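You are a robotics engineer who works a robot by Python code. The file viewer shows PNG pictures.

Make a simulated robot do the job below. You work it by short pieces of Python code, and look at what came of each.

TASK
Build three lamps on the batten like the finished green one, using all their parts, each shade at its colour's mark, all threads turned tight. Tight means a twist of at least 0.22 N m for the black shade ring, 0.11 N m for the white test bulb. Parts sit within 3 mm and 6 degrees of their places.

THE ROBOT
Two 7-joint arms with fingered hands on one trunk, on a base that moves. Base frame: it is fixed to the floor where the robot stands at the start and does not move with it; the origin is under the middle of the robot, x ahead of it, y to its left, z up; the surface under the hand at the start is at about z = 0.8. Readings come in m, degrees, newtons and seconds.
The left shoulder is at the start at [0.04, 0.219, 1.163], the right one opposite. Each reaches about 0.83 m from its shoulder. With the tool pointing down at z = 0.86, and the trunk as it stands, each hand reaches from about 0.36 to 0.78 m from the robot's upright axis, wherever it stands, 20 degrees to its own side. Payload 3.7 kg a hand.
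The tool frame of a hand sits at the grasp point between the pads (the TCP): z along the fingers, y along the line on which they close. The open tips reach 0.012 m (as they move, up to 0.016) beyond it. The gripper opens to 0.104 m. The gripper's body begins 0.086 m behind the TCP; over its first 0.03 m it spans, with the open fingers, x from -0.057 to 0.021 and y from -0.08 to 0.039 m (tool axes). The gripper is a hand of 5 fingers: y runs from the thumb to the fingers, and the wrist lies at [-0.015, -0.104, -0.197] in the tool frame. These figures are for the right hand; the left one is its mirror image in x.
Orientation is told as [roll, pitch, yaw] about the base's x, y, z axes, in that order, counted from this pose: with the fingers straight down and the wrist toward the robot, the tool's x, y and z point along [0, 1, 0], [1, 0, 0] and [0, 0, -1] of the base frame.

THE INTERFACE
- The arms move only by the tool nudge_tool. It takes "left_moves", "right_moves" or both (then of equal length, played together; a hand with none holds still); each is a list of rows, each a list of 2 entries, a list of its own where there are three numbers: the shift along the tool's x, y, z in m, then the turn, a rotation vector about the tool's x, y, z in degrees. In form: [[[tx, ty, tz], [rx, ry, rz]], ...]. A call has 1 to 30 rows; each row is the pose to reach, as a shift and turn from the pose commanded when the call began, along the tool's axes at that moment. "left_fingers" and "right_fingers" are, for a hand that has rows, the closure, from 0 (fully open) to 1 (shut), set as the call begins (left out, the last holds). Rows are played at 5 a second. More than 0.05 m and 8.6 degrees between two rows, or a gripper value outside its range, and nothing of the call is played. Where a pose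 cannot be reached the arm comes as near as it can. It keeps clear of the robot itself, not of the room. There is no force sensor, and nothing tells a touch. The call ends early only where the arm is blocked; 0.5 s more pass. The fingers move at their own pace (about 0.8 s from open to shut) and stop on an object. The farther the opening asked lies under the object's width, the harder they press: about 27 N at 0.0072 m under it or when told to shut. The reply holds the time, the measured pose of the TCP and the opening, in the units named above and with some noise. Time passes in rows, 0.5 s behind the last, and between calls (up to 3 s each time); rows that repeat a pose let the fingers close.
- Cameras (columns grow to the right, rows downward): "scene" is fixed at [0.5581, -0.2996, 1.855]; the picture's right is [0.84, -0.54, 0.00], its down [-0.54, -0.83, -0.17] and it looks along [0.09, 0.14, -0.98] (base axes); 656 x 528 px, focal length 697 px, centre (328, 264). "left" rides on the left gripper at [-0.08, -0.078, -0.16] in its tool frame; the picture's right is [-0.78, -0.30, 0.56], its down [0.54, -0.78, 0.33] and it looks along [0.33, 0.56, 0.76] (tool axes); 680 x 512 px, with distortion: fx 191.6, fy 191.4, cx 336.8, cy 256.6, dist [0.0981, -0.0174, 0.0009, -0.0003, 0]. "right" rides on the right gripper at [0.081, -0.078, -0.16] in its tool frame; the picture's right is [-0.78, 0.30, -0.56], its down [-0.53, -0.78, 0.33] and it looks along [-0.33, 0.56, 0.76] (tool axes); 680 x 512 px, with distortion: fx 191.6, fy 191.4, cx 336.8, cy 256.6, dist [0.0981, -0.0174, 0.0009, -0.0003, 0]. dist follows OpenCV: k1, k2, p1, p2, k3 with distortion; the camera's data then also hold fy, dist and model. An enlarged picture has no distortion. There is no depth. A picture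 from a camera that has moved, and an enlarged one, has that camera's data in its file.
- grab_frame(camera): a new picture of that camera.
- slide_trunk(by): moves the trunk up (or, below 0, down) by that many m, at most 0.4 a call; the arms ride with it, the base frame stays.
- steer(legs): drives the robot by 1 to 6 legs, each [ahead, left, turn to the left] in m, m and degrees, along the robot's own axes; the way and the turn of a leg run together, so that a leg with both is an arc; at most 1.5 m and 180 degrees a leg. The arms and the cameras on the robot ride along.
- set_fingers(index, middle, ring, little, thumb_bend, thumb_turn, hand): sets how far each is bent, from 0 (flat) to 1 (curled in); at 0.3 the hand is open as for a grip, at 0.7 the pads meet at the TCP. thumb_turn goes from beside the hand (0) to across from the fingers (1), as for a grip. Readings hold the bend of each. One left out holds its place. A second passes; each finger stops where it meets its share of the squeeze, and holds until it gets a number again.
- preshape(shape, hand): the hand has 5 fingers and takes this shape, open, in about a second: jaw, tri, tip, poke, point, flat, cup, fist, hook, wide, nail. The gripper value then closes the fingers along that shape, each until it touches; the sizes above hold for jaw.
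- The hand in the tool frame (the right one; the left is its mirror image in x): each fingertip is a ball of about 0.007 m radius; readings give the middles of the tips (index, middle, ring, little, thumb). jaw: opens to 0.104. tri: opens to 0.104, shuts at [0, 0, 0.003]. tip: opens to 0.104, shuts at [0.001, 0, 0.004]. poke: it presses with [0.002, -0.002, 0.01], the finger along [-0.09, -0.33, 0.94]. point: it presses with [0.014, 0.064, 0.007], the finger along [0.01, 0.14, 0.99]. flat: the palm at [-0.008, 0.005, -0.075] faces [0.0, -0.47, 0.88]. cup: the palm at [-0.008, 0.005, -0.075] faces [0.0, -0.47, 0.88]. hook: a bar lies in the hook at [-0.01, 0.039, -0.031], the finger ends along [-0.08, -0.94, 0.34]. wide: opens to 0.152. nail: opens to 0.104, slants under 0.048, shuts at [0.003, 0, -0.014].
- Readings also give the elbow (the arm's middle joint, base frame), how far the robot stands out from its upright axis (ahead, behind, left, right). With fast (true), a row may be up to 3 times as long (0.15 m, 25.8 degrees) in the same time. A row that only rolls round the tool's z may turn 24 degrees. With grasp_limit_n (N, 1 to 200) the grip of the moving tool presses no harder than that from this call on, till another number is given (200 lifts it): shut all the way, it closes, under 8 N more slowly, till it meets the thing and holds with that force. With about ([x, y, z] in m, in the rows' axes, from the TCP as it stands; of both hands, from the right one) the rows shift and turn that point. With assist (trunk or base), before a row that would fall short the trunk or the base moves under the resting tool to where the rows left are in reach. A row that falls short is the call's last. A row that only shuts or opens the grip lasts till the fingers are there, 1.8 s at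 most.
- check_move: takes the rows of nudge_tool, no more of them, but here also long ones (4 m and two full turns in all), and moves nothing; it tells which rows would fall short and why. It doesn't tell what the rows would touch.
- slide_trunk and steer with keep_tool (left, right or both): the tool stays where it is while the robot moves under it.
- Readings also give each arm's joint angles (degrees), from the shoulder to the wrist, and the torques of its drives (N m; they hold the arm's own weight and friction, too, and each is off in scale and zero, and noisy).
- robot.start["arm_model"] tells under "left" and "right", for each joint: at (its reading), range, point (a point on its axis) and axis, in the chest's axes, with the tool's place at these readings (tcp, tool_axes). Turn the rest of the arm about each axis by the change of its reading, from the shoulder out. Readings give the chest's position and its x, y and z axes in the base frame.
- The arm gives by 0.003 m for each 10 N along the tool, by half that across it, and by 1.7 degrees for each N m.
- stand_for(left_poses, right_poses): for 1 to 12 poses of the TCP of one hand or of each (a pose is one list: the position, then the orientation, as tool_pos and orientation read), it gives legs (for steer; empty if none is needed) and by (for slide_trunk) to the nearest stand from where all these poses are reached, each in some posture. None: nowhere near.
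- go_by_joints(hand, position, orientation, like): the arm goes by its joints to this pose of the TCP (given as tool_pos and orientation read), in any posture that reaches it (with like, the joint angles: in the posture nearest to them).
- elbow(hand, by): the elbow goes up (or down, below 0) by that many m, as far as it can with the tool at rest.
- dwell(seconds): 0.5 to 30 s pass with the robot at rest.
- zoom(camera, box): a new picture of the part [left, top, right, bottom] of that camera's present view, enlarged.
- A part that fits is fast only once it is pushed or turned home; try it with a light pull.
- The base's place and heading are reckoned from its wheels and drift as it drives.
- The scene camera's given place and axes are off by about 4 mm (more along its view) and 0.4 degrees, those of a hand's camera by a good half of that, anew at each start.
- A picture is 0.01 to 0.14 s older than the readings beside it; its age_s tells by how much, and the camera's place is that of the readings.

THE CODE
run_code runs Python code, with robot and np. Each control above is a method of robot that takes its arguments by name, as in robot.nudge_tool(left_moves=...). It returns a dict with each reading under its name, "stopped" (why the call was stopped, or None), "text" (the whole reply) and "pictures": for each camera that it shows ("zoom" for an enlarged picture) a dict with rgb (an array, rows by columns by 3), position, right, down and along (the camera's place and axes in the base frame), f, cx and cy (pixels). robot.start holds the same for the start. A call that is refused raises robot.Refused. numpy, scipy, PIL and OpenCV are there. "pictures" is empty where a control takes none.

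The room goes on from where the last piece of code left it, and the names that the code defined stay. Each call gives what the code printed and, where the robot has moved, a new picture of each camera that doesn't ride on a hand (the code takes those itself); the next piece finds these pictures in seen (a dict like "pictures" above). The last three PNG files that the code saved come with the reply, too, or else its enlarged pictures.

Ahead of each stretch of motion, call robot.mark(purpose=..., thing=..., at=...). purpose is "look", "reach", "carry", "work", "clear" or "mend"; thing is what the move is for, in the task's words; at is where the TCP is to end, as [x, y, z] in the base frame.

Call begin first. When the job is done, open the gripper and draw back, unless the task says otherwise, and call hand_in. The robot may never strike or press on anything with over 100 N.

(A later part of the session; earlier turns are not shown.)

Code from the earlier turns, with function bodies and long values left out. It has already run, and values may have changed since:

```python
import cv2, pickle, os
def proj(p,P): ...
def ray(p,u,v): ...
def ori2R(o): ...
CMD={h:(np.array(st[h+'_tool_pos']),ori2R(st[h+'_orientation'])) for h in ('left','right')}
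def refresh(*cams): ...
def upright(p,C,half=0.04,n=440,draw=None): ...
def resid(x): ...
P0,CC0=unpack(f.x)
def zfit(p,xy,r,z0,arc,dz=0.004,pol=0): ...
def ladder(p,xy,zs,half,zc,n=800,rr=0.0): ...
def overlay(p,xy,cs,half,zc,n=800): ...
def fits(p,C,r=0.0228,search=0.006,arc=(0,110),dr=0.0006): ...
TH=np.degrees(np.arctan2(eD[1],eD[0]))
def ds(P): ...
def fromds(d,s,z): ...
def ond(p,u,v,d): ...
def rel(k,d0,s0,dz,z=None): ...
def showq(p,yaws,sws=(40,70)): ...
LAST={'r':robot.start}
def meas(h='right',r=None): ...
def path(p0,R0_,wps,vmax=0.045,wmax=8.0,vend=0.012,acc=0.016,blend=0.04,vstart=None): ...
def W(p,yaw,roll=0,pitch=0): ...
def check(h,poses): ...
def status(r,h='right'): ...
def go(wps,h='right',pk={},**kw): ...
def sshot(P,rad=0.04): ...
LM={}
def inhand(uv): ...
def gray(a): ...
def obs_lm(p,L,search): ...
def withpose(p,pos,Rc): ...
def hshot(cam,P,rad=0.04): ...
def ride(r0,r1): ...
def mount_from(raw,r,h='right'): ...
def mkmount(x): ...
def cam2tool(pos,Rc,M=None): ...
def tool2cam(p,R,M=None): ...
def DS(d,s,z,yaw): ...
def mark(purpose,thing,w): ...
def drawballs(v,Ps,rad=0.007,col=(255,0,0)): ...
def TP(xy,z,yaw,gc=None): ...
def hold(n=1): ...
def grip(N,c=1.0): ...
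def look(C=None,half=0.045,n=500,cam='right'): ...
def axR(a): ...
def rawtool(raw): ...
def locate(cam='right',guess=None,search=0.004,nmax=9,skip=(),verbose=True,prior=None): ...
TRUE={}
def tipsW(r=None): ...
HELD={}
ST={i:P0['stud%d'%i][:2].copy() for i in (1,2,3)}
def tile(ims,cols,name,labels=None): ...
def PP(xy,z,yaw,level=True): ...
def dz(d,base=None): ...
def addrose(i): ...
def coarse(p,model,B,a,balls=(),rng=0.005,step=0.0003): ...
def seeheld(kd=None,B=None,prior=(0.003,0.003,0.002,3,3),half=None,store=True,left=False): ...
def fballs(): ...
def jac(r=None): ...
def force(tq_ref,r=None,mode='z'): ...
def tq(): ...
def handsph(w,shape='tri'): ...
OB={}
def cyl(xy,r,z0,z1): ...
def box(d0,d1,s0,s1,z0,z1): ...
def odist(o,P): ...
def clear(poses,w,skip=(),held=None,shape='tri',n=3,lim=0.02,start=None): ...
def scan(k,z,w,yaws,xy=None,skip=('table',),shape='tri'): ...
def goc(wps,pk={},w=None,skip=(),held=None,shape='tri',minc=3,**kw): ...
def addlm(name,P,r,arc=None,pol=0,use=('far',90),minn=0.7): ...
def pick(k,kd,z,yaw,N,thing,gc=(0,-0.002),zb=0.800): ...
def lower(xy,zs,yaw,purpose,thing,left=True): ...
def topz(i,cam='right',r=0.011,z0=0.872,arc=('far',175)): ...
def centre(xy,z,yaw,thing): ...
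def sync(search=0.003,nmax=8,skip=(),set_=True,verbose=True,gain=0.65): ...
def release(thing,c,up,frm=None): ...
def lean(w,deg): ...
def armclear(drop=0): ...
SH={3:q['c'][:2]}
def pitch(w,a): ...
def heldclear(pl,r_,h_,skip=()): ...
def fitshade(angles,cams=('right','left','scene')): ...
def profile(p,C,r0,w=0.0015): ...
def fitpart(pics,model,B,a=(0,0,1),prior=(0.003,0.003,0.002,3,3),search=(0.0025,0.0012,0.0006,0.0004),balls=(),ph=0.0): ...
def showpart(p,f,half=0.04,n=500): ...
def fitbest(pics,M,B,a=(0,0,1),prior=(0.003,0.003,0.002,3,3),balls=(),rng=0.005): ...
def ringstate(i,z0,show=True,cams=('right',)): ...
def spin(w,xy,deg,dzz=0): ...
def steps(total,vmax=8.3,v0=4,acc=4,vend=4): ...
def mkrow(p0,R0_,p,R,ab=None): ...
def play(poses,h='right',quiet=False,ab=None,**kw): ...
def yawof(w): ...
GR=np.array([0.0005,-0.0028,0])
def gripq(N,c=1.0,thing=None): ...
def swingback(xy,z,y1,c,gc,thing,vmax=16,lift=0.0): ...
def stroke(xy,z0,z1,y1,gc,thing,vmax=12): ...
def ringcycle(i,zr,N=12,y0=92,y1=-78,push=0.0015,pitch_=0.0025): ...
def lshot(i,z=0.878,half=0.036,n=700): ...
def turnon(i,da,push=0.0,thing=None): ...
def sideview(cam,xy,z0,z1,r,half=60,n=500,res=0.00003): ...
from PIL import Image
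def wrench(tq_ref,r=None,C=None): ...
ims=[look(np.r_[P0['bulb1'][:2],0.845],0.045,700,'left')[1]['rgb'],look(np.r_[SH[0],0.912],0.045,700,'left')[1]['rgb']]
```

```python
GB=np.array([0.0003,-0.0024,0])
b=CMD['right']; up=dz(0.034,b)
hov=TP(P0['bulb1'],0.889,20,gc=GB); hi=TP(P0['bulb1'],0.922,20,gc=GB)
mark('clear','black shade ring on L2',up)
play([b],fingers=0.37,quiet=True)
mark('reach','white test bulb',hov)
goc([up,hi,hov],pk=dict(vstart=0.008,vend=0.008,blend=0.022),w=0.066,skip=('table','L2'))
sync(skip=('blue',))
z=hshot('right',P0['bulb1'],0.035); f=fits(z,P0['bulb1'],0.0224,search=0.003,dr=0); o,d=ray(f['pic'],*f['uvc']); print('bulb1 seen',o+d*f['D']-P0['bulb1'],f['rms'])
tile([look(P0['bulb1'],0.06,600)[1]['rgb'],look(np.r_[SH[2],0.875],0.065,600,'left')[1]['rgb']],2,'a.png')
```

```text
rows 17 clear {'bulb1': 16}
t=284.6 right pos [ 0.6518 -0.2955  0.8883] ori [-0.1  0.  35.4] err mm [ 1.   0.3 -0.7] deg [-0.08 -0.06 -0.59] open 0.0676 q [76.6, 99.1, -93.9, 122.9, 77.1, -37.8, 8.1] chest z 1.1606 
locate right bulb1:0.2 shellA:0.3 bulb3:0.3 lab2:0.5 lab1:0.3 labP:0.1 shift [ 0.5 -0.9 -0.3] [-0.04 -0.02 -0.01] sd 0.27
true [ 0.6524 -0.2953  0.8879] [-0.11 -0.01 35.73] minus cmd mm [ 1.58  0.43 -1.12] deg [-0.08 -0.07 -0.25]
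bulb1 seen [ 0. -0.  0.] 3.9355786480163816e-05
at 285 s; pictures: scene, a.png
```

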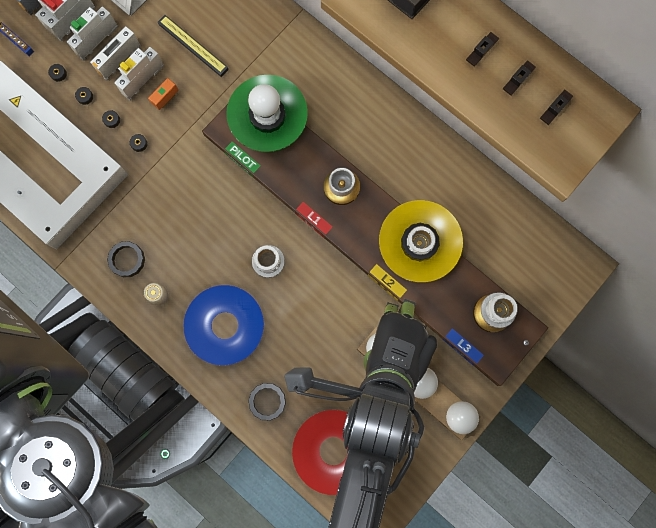

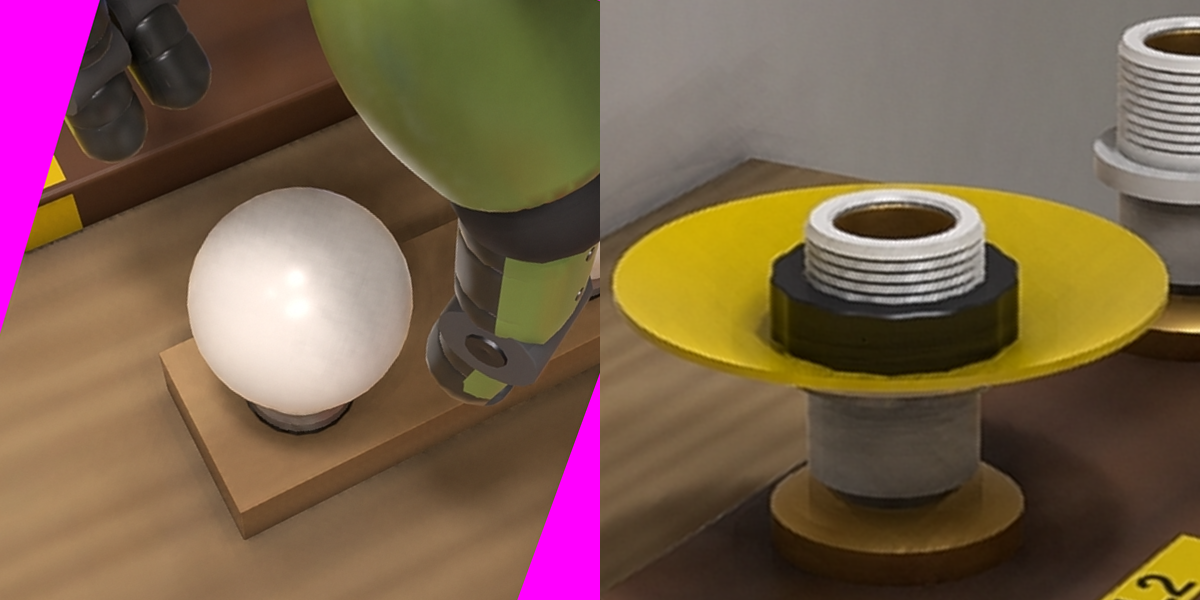

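```python
g=TP(P0['bulb1'],0.8606,20,gc=GB); mark('reach','white test bulb',g)
goc([g],pk=dict(vend=0.004,acc=0.008),quiet=True)
grip(10); LM.pop('bulb1',None); OB.pop('bulb1',None); sync(set_=False,skip=('blue',))
def bulbc(C,cams=('right','left'),search=0.004,show=True):
    Os,Ds,ims=[],[],[]
    for c in cams:
        z=hshot(c,C,0.05) if c!='scene' else sshot(C,0.05); f=fits(z,C,0.0224,search=search,dr=0); o,d=ray(f['pic'],*f['uvc']); Os.append(o); Ds.append(d)
        print(c,'rms %.5f n %d'%(f['rms'],len(f['uv'])),end='; ')
    A=sum(np.eye(3)-np.outer(d,d) for d in Ds); b=sum((np.eye(3)-np.outer(d,d))@o for o,d in zip(Os,Ds)); P=np.linalg.solve(A,b)
    print('centre',P,'gap mm',[round(np.linalg.norm(np.cross(P-o,d))*1000,2) for o,d in zip(Os,Ds)]); return P
Cb=bulbc(P0['bulb1']); p,R=TRUE['p']; print('in tool',R.T@(Cb-p),'moved',(Cb-P0['bulb1'])*1000)
tile([look(P0['bulb1'],0.05,600)[1]['rgb'],look(P0['bulb1']-[0,0,0.01],0.055,600,'left')[1]['rgb']],2,'a.png')
```

```text
t=287.4 right pos [ 0.6485 -0.2961  0.8616] ori [-0.2  0.2 35.9] err mm [-2.3 -0.3  1. ] deg [-0.28  0.04 -0.09] open 0.0367 q [73.8, 97.6, -96.7, 121.6, 72.9, -33.2, 10.0] chest z 1.1606 
[[0.0088, 0.0229, 0.0039], [-0.0097, 0.023, 0.0036], [-0.025, -0.0072, -0.0583], [-0.0353, -0.0082, -0.0645], [0.0001, -0.03, 0.0035]] [0.58, 0.57, 0.96, 0.98, 0.55, 1.0]
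locate right shellA:0.2 lab2:0.2 bulb3:0.2 lab1:0.3 shift [-0.  -1.5 -0.5] [ 0.01 -0.   -0.09] sd 0.34
true [ 0.6502 -0.2952  0.8608] [-0.12  0.23 36.12] minus cmd mm [-0.67  0.57  0.21] deg [-0.23  0.11  0.13]
right rms 0.00010 n 35; left rms 0.00012 n 33; centre [ 0.6482 -0.298   0.8581] gap mm [np.float64(0.34), np.float64(0.34)]
in tool [-0.0011 -0.0032  0.0027] moved [-0.4941 -1.0321 -0.0006]
at 287 s; pictures: scene, a.png
```

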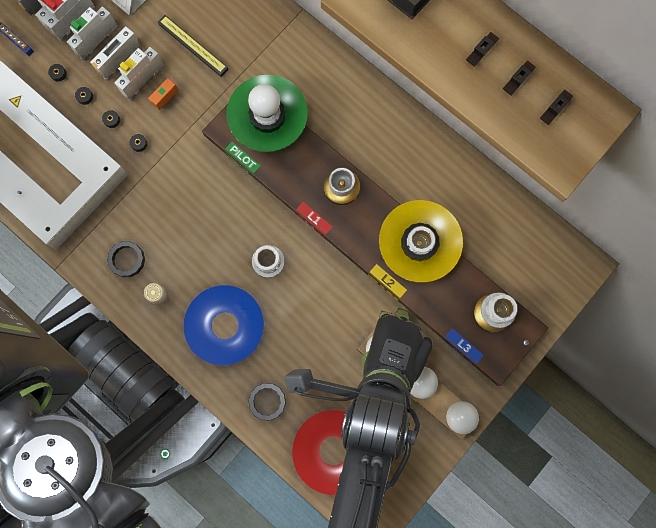

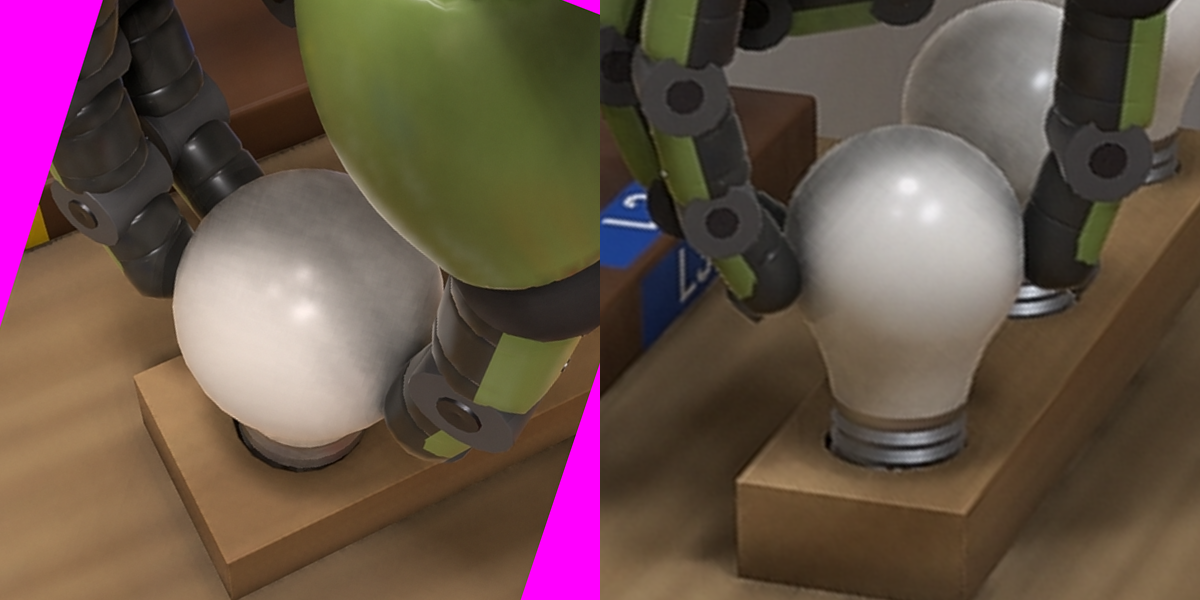

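```python
cB=R.T@(Cb-p); HELD.update(kind='bulb',B=cB+np.array([0,0,0.0583]),a=np.array([0,0,-1.]))
b=CMD['right']; hov=PP(SH[2],0.902,74)
mid=(np.r_[0.45*b[0][:2]+0.55*hov[0][:2],hov[0][2]+0.002],ori2R([0,0,TH+52]))
mark('carry','white test bulb',hov)
goc([dz(0.055,b),mid,hov],pk=dict(vstart=0.006,acc=0.012,vend=0.006,blend=0.03),w=0.045,held=(0.0135,0.03),skip=('table','rack'))
sync(skip=('blue',)); p,R=TRUE['p']
Cb=bulbc(p+R@cB); print('in tool',R.T@(Cb-p),'off mm',(Cb[:2]-SH[2])*1000)
tile([look(Cb-[0,0,0.025],0.05,700)[1]['rgb'],look(Cb-[0,0,0.025],0.055,700,'left')[1]['rgb']],2,'a.png')
```

```text
rows 12 clear {'L2': 8}
t=290.4 right pos [ 0.7758 -0.196   0.9629] ori [ 0.3  0.4 89.6] err mm [-0.3  1.7 -0.1] deg [-0.4   0.3  -0.39] open 0.0358 q [86.2, 60.9, -84.9, 76.1, 120.2, -73.0, -63.0] chest z 1.1643 
locate right lab2:0.3 shellA:0.6 lab1:0.2 pbulb:0.1 labP:0.2 insA:0.1 shift [-1.  -1.3  0.7] [ 0.01 -0.06  0.04] sd 0.43
true [ 0.7751 -0.1946  0.961 ] [ 0.49  0.23 89.73] minus cmd mm [-1.    3.07 -2.04] deg [-0.22  0.49 -0.25]
right rms 0.00009 n 32; left rms 0.00008 n 32; centre [ 0.7759 -0.1988  0.9594] gap mm [np.float64(0.14), np.float64(0.14)]
in tool [-0.0008 -0.0041  0.0016] off mm [-1.3644  2.1153]
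at 290 s; pictures: scene, a.png
```

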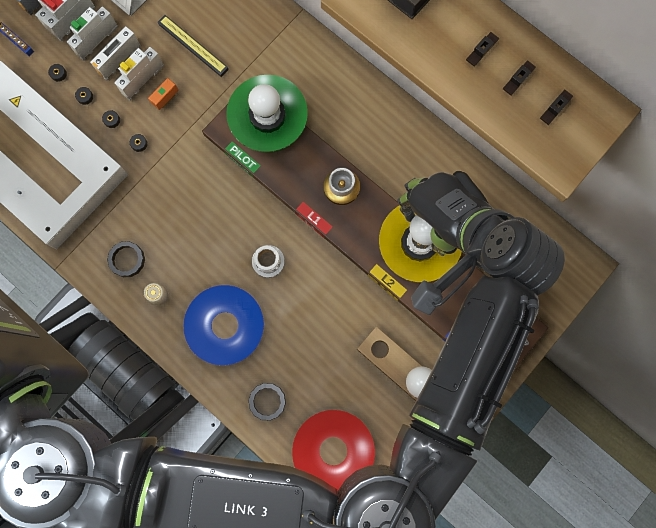

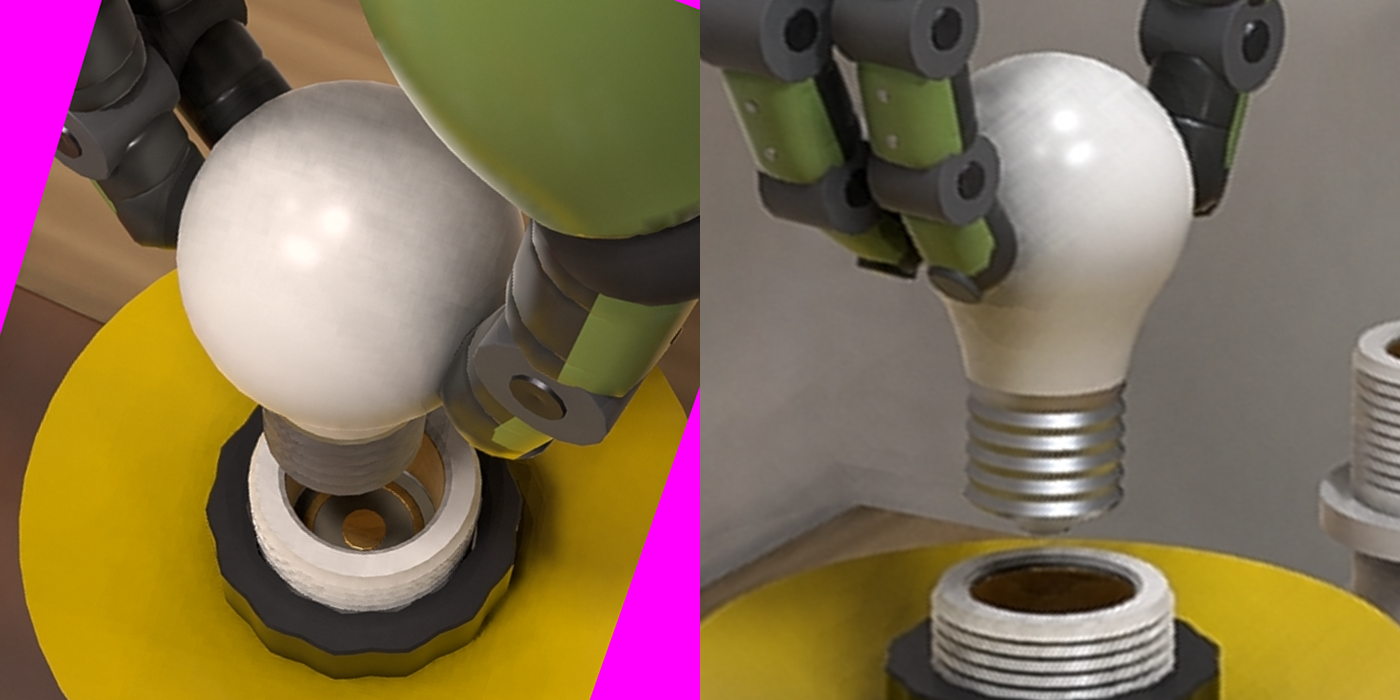

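```python
def baseoff(Cb,cams=('right','left'),hs={'right':(0.046,0.053),'left':(0.038,0.053),'scene':(0.038,0.053)},r=0.0123):
    U,T,H,ims=[],[],[],[]
    for c in cams:
        p=hshot(c,Cb-[0,0,0.045],0.035); v=Cb[:2]-p['position'][:2]; D=np.linalg.norm(v); v/=D; u=np.array([v[1],-v[0],0])
        res=0.00005; t=np.arange(-0.02,0.02001,res); h=np.arange(0.03,0.062,res)
        Tt,Hh=np.meshgrid(t,h); P=Cb+Tt[...,None]*u-Hh[...,None]*np.array([0,0,1.])
        uv=proj(p,P.reshape(-1,3)).reshape(Tt.shape+(2,)).astype(np.float32); I=cv2.remap(p['rgb'],uv[...,0],uv[...,1],cv2.INTER_CUBIC)
        G=np.linalg.norm(cv2.Sobel(cv2.GaussianBlur(I.astype(np.float32),(0,0),2.5),cv2.CV_32F,1,0),axis=-1)
        m=(h>=hs[c][0])&(h<=hs[c][1]); g=np.sqrt(G[m]).mean(0); best=(-1,)
        for rr in np.arange(r-0.0005,r+0.0005,res):
            k=int(round(rr/res)); s=g[:-2*k]+g[2*k:]; tc=t[k:len(t)-k]; s=np.where(abs(tc)<0.005,s,0); j=s.argmax()
            if s[j]>best[0]: best=(s[j],tc[j],rr)
        U.append(u[:2]); T.append(best[1]); H.append(np.mean(hs[c])); I=I.copy()
        for sg in (-1,1):
            x=int((best[1]+sg*best[2]+0.02)/res); cv2.line(I,(x,int((hs[c][0]-0.03)/res)),(x,int((hs[c][1]-0.03)/res)),(255,0,0),1)
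        ims.append(I); print(c,'off %.2f mm r %.4f'%(best[1]*1000,best[2]),end='; ')
    sl=np.linalg.lstsq(np.array(U),np.array(T)/np.array(H),rcond=None)[0]; a=np.r_[-sl,1]; a/=np.linalg.norm(a)
    print('tilt deg',np.round(np.degrees(a[:2]),2),'cond %.1f'%np.linalg.cond(np.array(U))); return a,ims
a,ims=baseoff(Cb); tile(ims,2,'a.png')
```

```text
right off -1.05 mm r 0.0126; left off -0.80 mm r 0.0123; tilt deg [ 0.13 -1.52] cond 1.1
at 290 s; pictures: a.png
```

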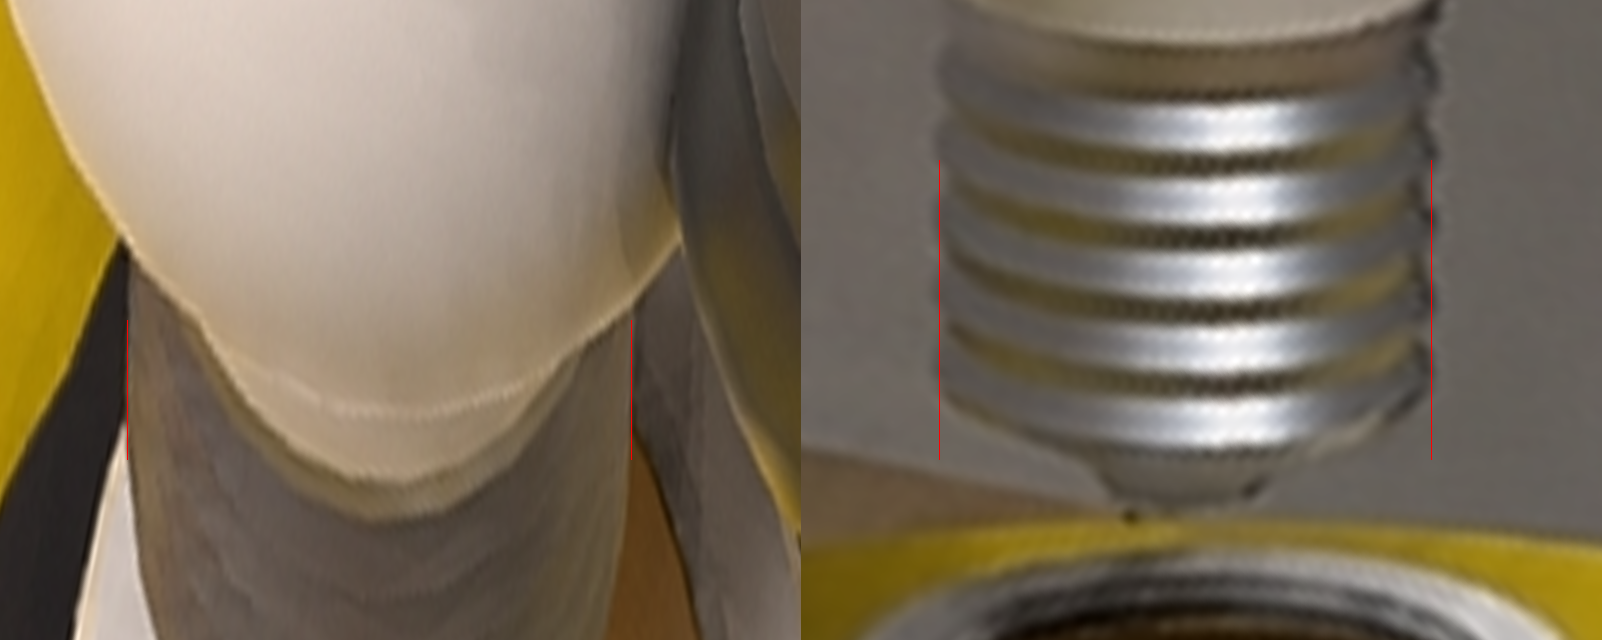

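```python
LB=0.0583
def setbulb(Cb,a):
    p,R=TRUE['p']; HELD.update(kind='bulb',B=R.T@(Cb-a*LB-p),a=R.T@a,C=R.T@(Cb-p)); print('centre in tool mm',np.round(HELD['C']*1000,2),'axis in tool',np.round(np.degrees(HELD['a'][:2]),2))
def seebulb(i,tilt=True):
    p,R=TRUE['p']; Cb=bulbc(p+R@HELD['C']); a=R@HELD['a']; ims=[]
    if tilt: a,ims=baseoff(Cb)
    print('centre off mm',np.round((Cb[:2]-SH[i])*1000,2),'base off',np.round(((Cb-0.05*a)[:2]-SH[i])*1000,2)); return Cb,a,ims
setbulb(Cb,a)
w=PP(SH[2],0.8935,74); mark('carry','white test bulb',w); play([PP(SH[2],0.898,74),w],quiet=True); sync(skip=('blue',))
Cb,a,ims=seebulb(2); setbulb(Cb,a)
tile([look(Cb-[0,0,0.04],0.04,600)[1]['rgb'],look(Cb-[0,0,0.04],0.045,600,'left')[1]['rgb']],2,'a.png')
```

```text
centre in tool mm [-0.76 -4.13  1.58] axis in tool [ 0.35 -1.75]
locate right s3:1.7 lab2:0.5 lab3:0.5 r3:2.9 lab1:0.3 shellA:0.7 pbulb:0.1 labP:0.6 shift [-0.5 -2.4  0.2] [-0.01 -0.03  0.01] sd 0.3
true [ 0.7751 -0.1965  0.9535] [ 0.52  1.95 90.21] minus cmd mm [-1.39  0.2   0.25] deg [-0.21  0.16  0.21]
right rms 0.00006 n 28; left rms 0.00005 n 30; centre [ 0.776  -0.2008  0.9517] gap mm [np.float64(0.06), np.float64(0.06)]
right off -0.15 mm r 0.0128; left off 0.15 mm r 0.0123; tilt deg [0.27 0.  ] cond 1.1
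centre off mm [-1.26  0.12] base off [-1.5   0.12]
centre in tool mm [-0.88 -4.2   1.99] axis in tool [ 0.25 -1.95]
at 292 s; pictures: scene, a.png
```

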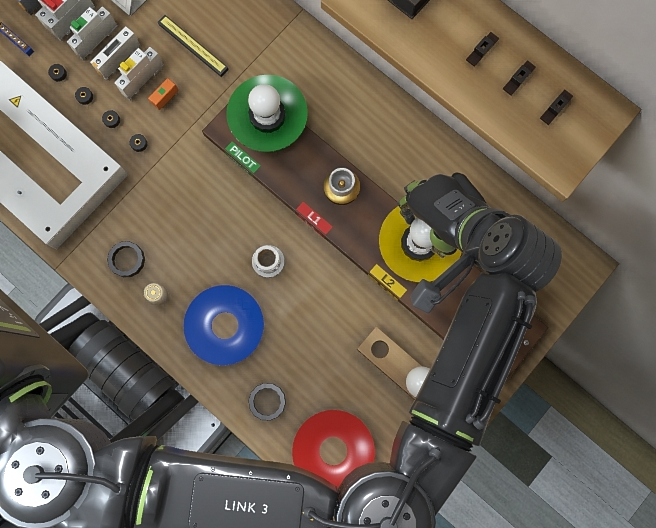

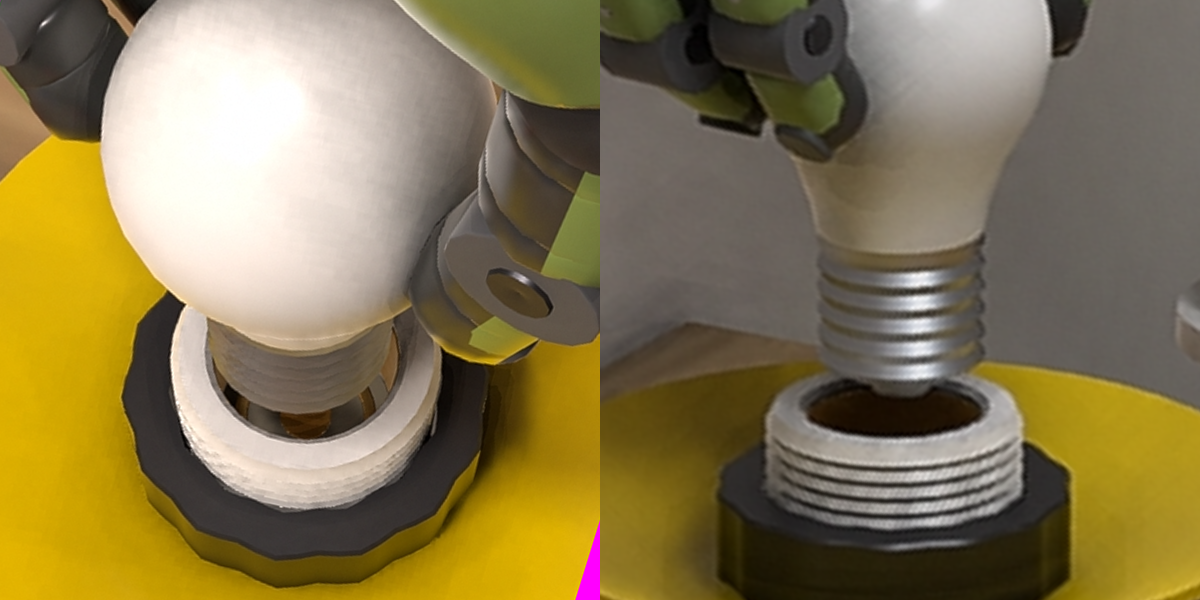

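```python
t0=tq(); xy=SH[2]+np.array([0.0004,0])
rows=[PP(xy,z,74) for z in (0.8915,0.888,0.884,0.880,0.877,0.875)]; mark('carry','white test bulb',rows[-1]); play(rows); print(force(t0))
sync(set_=False,skip=('blue',)); p,R=TRUE['p']; Cb,a,_=seebulb(2,tilt=False); print('in tool',R.T@(Cb-p))
tile([look(Cb-[0,0,0.025],0.04,600)[1]['rgb'],look(Cb-[0,0,0.025],0.045,600,'left')[1]['rgb']],2,'a.png')
```

```text
t=293.4 right pos [ 0.7765 -0.1987  0.9359] ori [ 0.4  1.9 90. ] err mm [-0.3 -2.1  0.8] deg [0.05 0.15 0.  ] open 0.0355 q [83.6, 60.0, -85.3, 75.1, 118.6, -71.7, -64.6] chest z 1.1643 
Fz -0.1 | F(robot axes) [-0.6 -0.1  0.2]
locate right lab2:0.2 lab1:0.3 shellA:0.6 r1:0.4 pbulb:0.2 labP:0.5 insA:0.0 shift [-1.  -1.9  0.3] [-0.01 -0.16 -0.  ] sd 0.37
true [ 0.7768 -0.1974  0.9347] [ 0.61  1.82 90.21] minus cmd mm [ 0.07 -0.81 -0.47] deg [0.13 0.36 0.2 ]
right rms 0.00010 n 35; left rms 0.00009 n 32; centre [ 0.7775 -0.2018  0.9333] gap mm [np.float64(0.18), np.float64(0.18)]
centre off mm [ 0.31 -0.88] base off [-0.01 -0.77]
in tool [-0.0007 -0.0043  0.0015]
at 293 s; pictures: scene, a.png
```

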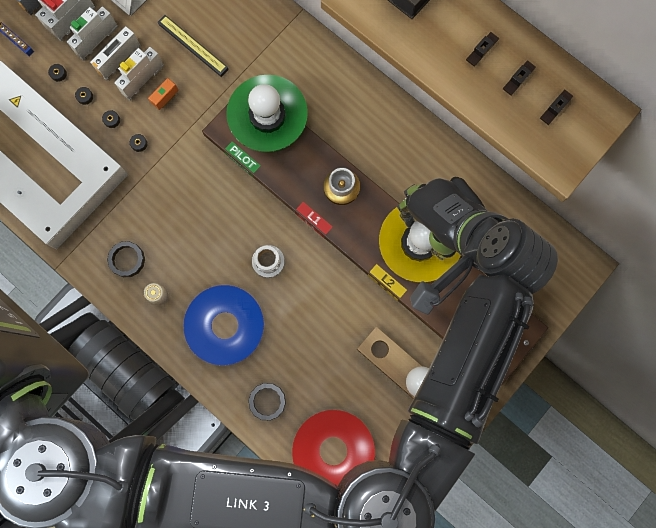

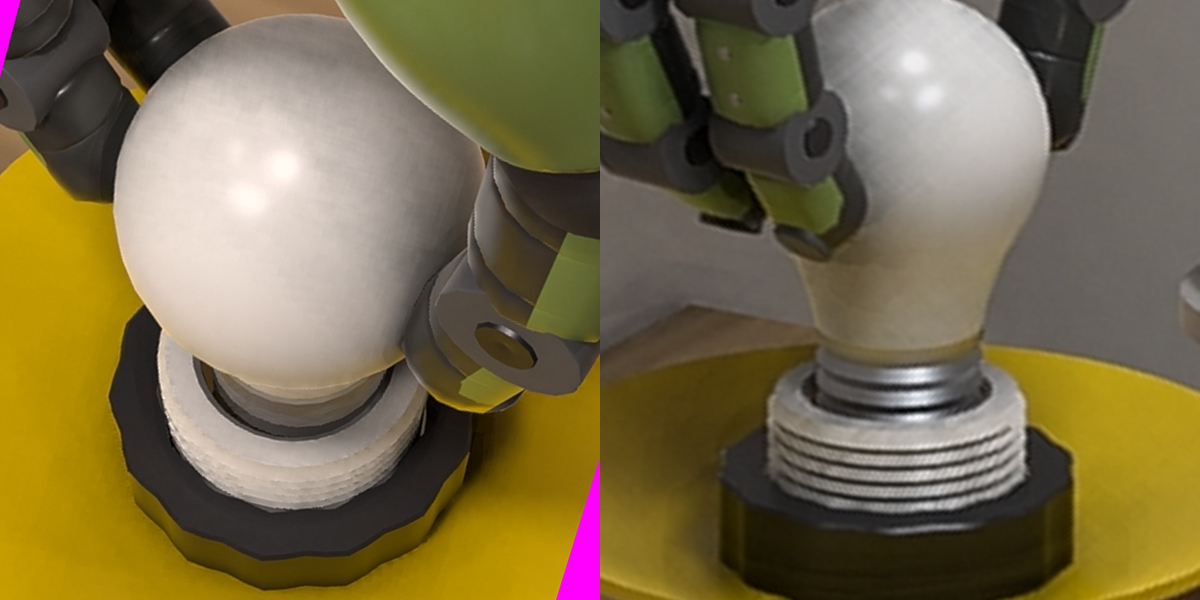

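```python
t0=tq(); xy=SH[2]+np.array([0.0003,0.0005])
rows=[PP(xy,z,74) for z in (0.873,0.8715,0.8705)]; mark('carry','white test bulb',rows[-1]); play(rows); print(force(t0))
sync(set_=False,skip=('blue',)); p,R=TRUE['p']; Cb,a,_=seebulb(2,tilt=False); print('in tool',R.T@(Cb-p))
tile([look(Cb-[0,0,0.025],0.04,600)[1]['rgb'],look(Cb-[0,0,0.025],0.045,600,'left')[1]['rgb']],2,'a.png')
```

```text
t=294.2 right pos [ 0.7774 -0.1985  0.9326] ori [ 0.4  1.9 90. ] err mm [ 0.7 -2.4  2. ] deg [0.05 0.15 0.  ] open 0.0343 q [83.2, 59.9, -85.3, 75.2, 118.6, -71.3, -64.7] chest z 1.1643 
Fz 0.4 | F(robot axes) [0.1 0.2 0.3]
locate right lab2:0.1 lab1:0.4 shellA:0.4 pbulb:0.0 labP:0.3 insA:0.1 shift [ 0.2 -2.1 -0.1] [ 0.05 -0.07  0.09] sd 0.38
true [ 0.7765 -0.1967  0.9317] [ 0.59  1.87 90.25] minus cmd mm [-0.2  -0.56  1.  ] deg [0.08 0.34 0.25]
right rms 0.00005 n 30; left rms 0.00008 n 30; centre [ 0.7773 -0.2012  0.9298] gap mm [np.float64(0.19), np.float64(0.19)]
centre off mm [ 0.06 -0.32] base off [-0.24 -0.25]
in tool [-0.0008 -0.0045  0.002 ]
at 294 s; pictures: scene, a.png
```

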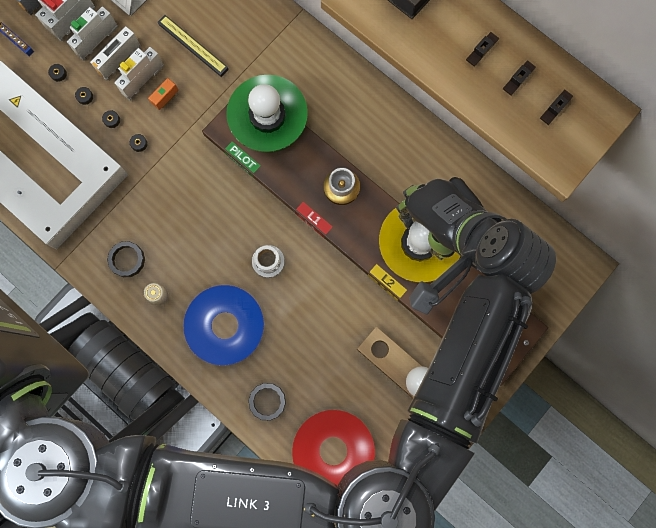

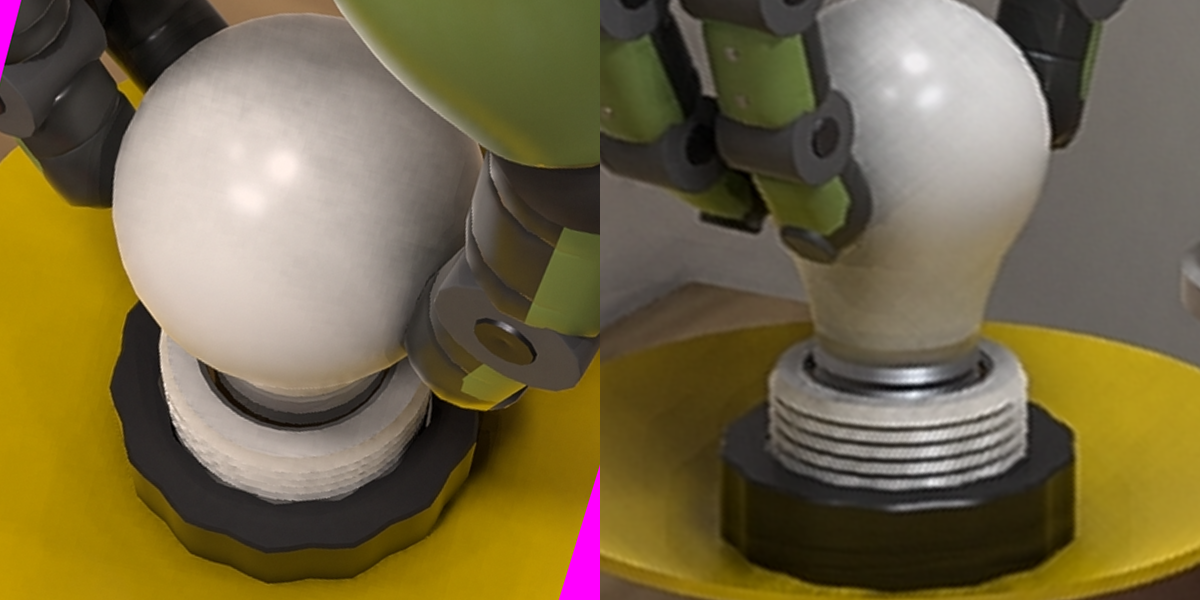

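```python
thing='white test bulb on L2'; z=CMD['right'][0][2]
r=stroke(SH[2],z-0.002,z-0.0035,-64,None,thing,vmax=8.3); print(r['right_fingertips'],tq())
sync(set_=False,skip=('blue',)); p,R=TRUE['p']; Cb,a,_=seebulb(2,tilt=False); print('in tool',R.T@(Cb-p))
tile([look(Cb-[0,0,0.025],0.04,600)[1]['rgb'],look(Cb-[0,0,0.025],0.045,600,'left')[1]['rgb']],2,'a.png')
```

```text
t=298.2 right pos [ 0.7819 -0.2055  0.9286] ori [  0.4   2.1 -48.1] err mm [ 1.1 -1.5  1.5] deg [ 0.21 -0.01 -0.09] open 0.0352 q [88.9, 52.7, -94.5, 100.5, 55.8, -97.7, 111.3] chest z 1.1614 
[[0.0088, 0.0222, 0.0039], [-0.0094, 0.023, 0.0048], [-0.0246, -0.004, -0.0652], [-0.037, -0.0055, -0.0705], [0.0013, -0.03, 0.0022]] [15.61  0.81  5.31 -1.46 -1.4  -0.88  0.18]
locate right r1:0.2 r3:0.5 shift [1.  0.7 1.4] [-0.18  0.29  0.3 ] sd 1.09
true [ 0.7797 -0.2057  0.9269] [  0.29   1.94 -48.2 ] minus cmd mm [-1.1  -1.69 -0.21] deg [ 0.02 -0.04 -0.18]
right rms 0.00005 n 30; left rms 0.00009 n 36; centre [ 0.7761 -0.2021  0.9262] gap mm [np.float64(0.12), np.float64(0.12)]
centre off mm [-1.13 -1.27] base off [-1.1  -1.25]
in tool [-0.0003 -0.0051  0.0009]
at 298 s; pictures: scene, a.png
```

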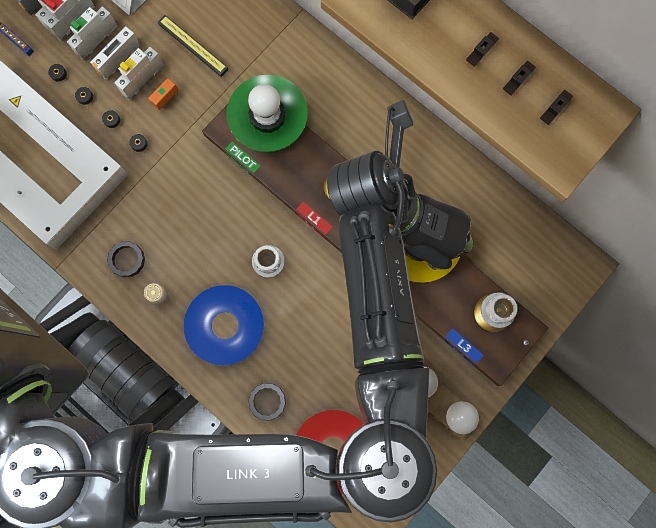

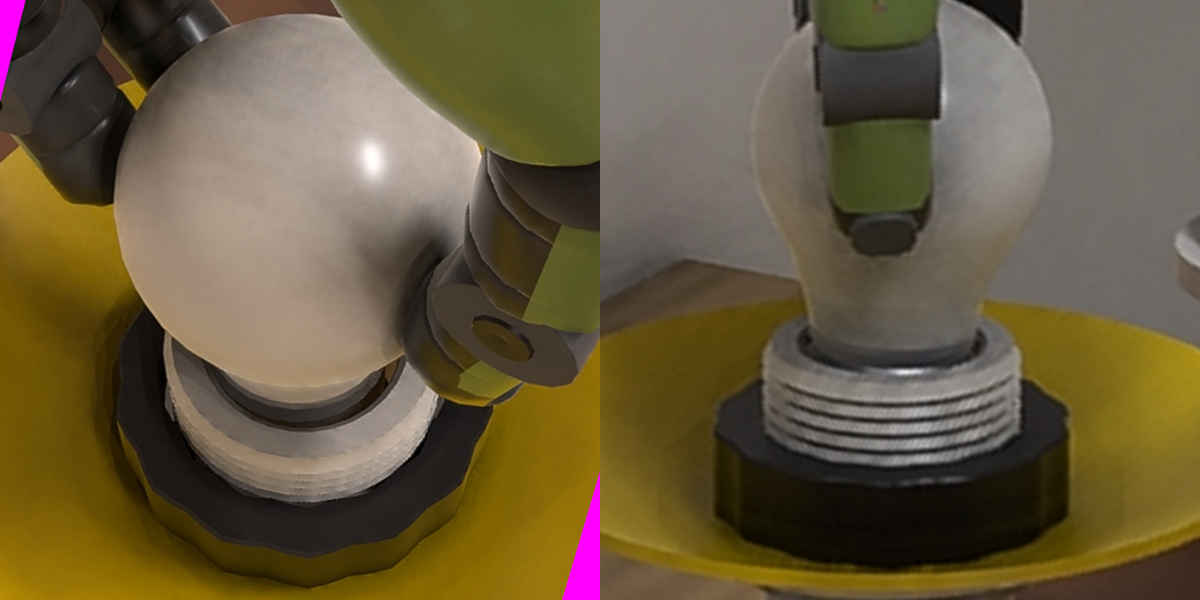

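```python
def bulbz(i,z0=0.926,cam='left',n=3,verbose=True):
    out=[]
    for k in range(n):
        C=np.r_[SH[i],z0]; z=hshot(cam,C,0.05); f=fits(z,C,0.0224,search=0.004,dr=0); o,d=ray(f['pic'],*f['uvc'])
        t=(SH[i]-o[:2])@d[:2]/(d[:2]@d[:2]); P=o+t*d; out.append([P[2],np.cross(d[:2]/np.linalg.norm(d[:2]),P[:2]-SH[i])*1000,f['rms']*1000])
    out=np.array(out); 
    if verbose: print('L%d bulb z %.5f +-%.5f lateral %.2f mm rms %.2f'%(i,out[:,0].mean(),out[:,0].std(),out[:,1].mean(),out[:,2].mean()))
    return out[:,0].mean()
locate('left',search=0.006,skip=('blue',))
bulbz(0); bulbz(2)
ims=[]
for i in (2,0):
    im,zz=sideview('left',SH[i],0.884,0.912,0.0125,n=380,res=0.00004); im=np.clip(255*(im/255.)**0.8,0,255).astype(np.uint8).copy()
    for z_ in np.arange(0.886,0.912,0.002):
        y=int((0.912-z_)/0.00004); cv2.line(im,(0,y),(14,y),(255,0,0),1); cv2.putText(im,'%.0f'%((z_-0.8)*1000),(16,y+4),0,0.4,(255,0,0),1)
    ims.append(im)
Image.fromarray(np.hstack(ims)).save('a.png')
```

```text
locate left insA:0.3 pbulb:0.3 labP:0.3 shellA:1.1 lab1:0.2 lab2:0.3 red:1.6 bulb2:0.4 bulb3:0.5 shift [ 1.1 -4.2  0.3] [-0.02 -0.04 -0.26] sd 0.5
L0 bulb z 0.92464 +-0.00000 lateral -0.02 mm rms 0.05
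L2 bulb z 0.92594 +-0.00001 lateral -1.44 mm rms 0.06
at 298 s; pictures: a.png
```

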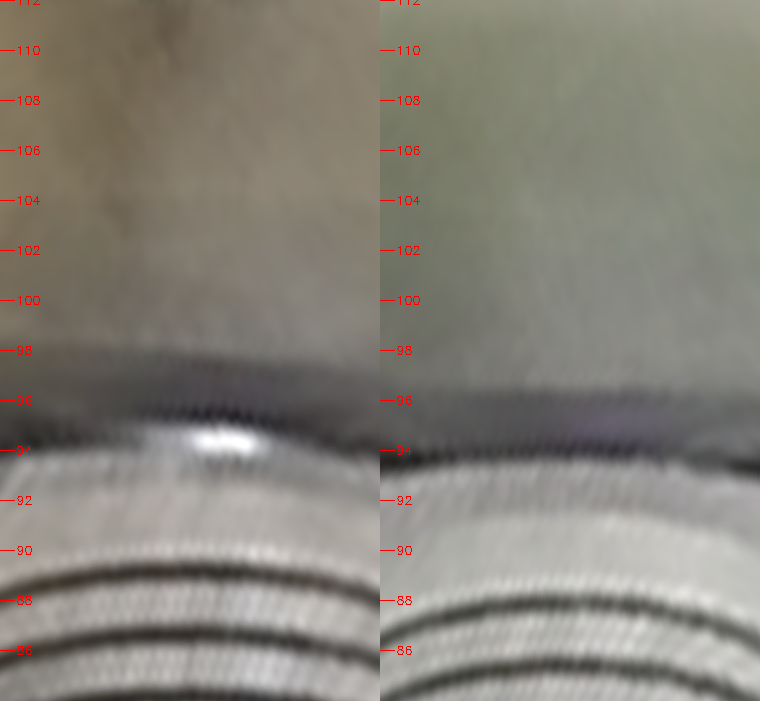

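```python
GB=np.array([-0.0005,-0.0036,0])
swingback(SH[2],0.926+0.0023,74,0.42,GB,thing,lift=0); sync(skip=('blue',))
z1=bulbz(2,n=1); p,R=TRUE['p']; Cb=bulbc(np.r_[SH[2],z1]); print('off',(Cb[:2]-SH[2])*1000,'in tool',R.T@(Cb-p),tq())
tile([look(Cb-[0,0,0.025],0.04,600)[1]['rgb'],look(Cb-[0,0,0.025],0.045,600,'left')[1]['rgb']],2,'a.png')
```

```text
locate right lab2:0.2 lab1:0.2 shellA:0.3 pbulb:0.2 labP:0.1 insA:0.1 shift [-1.  -2.3  0.2] [ 0.08 -0.05  0.08] sd 0.38
true [ 0.7772 -0.1971  0.9289] [ 0.12 -0.19 90.16] minus cmd mm [0.43 0.22 0.56] deg [0.19 0.12 0.18]
L2 bulb z 0.92405 +-0.00000 lateral 1.22 mm rms 0.07
right rms 0.00004 n 37; left rms 0.00006 n 37; centre [ 0.7782 -0.2003  0.9239] gap mm [np.float64(0.11), np.float64(0.11)]
off [0.9824 0.5839] in tool [-0.0011 -0.0033  0.005 ] [14.8   1.85  5.73 -0.53  0.72  0.4   0.19]
at 301 s; pictures: scene, a.png
```

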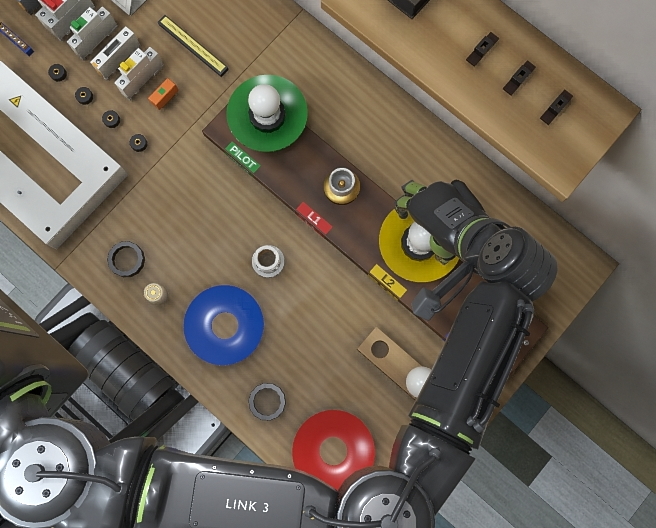

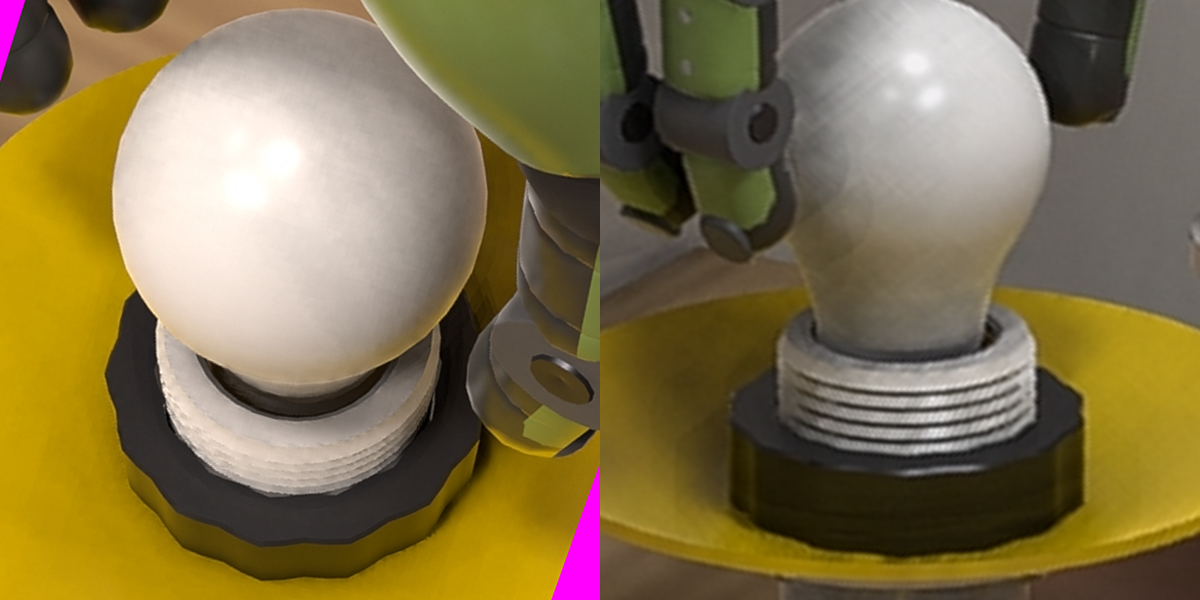

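```python
ims=[look(P0['insA']-[0,0,0.015],0.028,600,'left')[1]['rgb']]
refresh('scene'); z=sshot(P0['insA'],0.025); ims.append(upright(z,P0['insA'],0.025,600)['rgb'])
ims.append(look(P0['shellA']-[0,0,0.015],0.035,600,'left')[1]['rgb'])
z=sshot(P0['shellA'],0.03); ims.append(upright(z,P0['shellA'],0.03,600)['rgb'])
ims.append(look(np.r_[SH[3],0.88],0.035,600,'right')[1]['rgb'])
z=sshot(np.r_[ST[1],0.86],0.03); ims.append(upright(z,np.r_[ST[1],0.86],0.03,600)['rgb'])
tile(ims,3,'a.png')
```

```text
at 301 s; pictures: a.png
```

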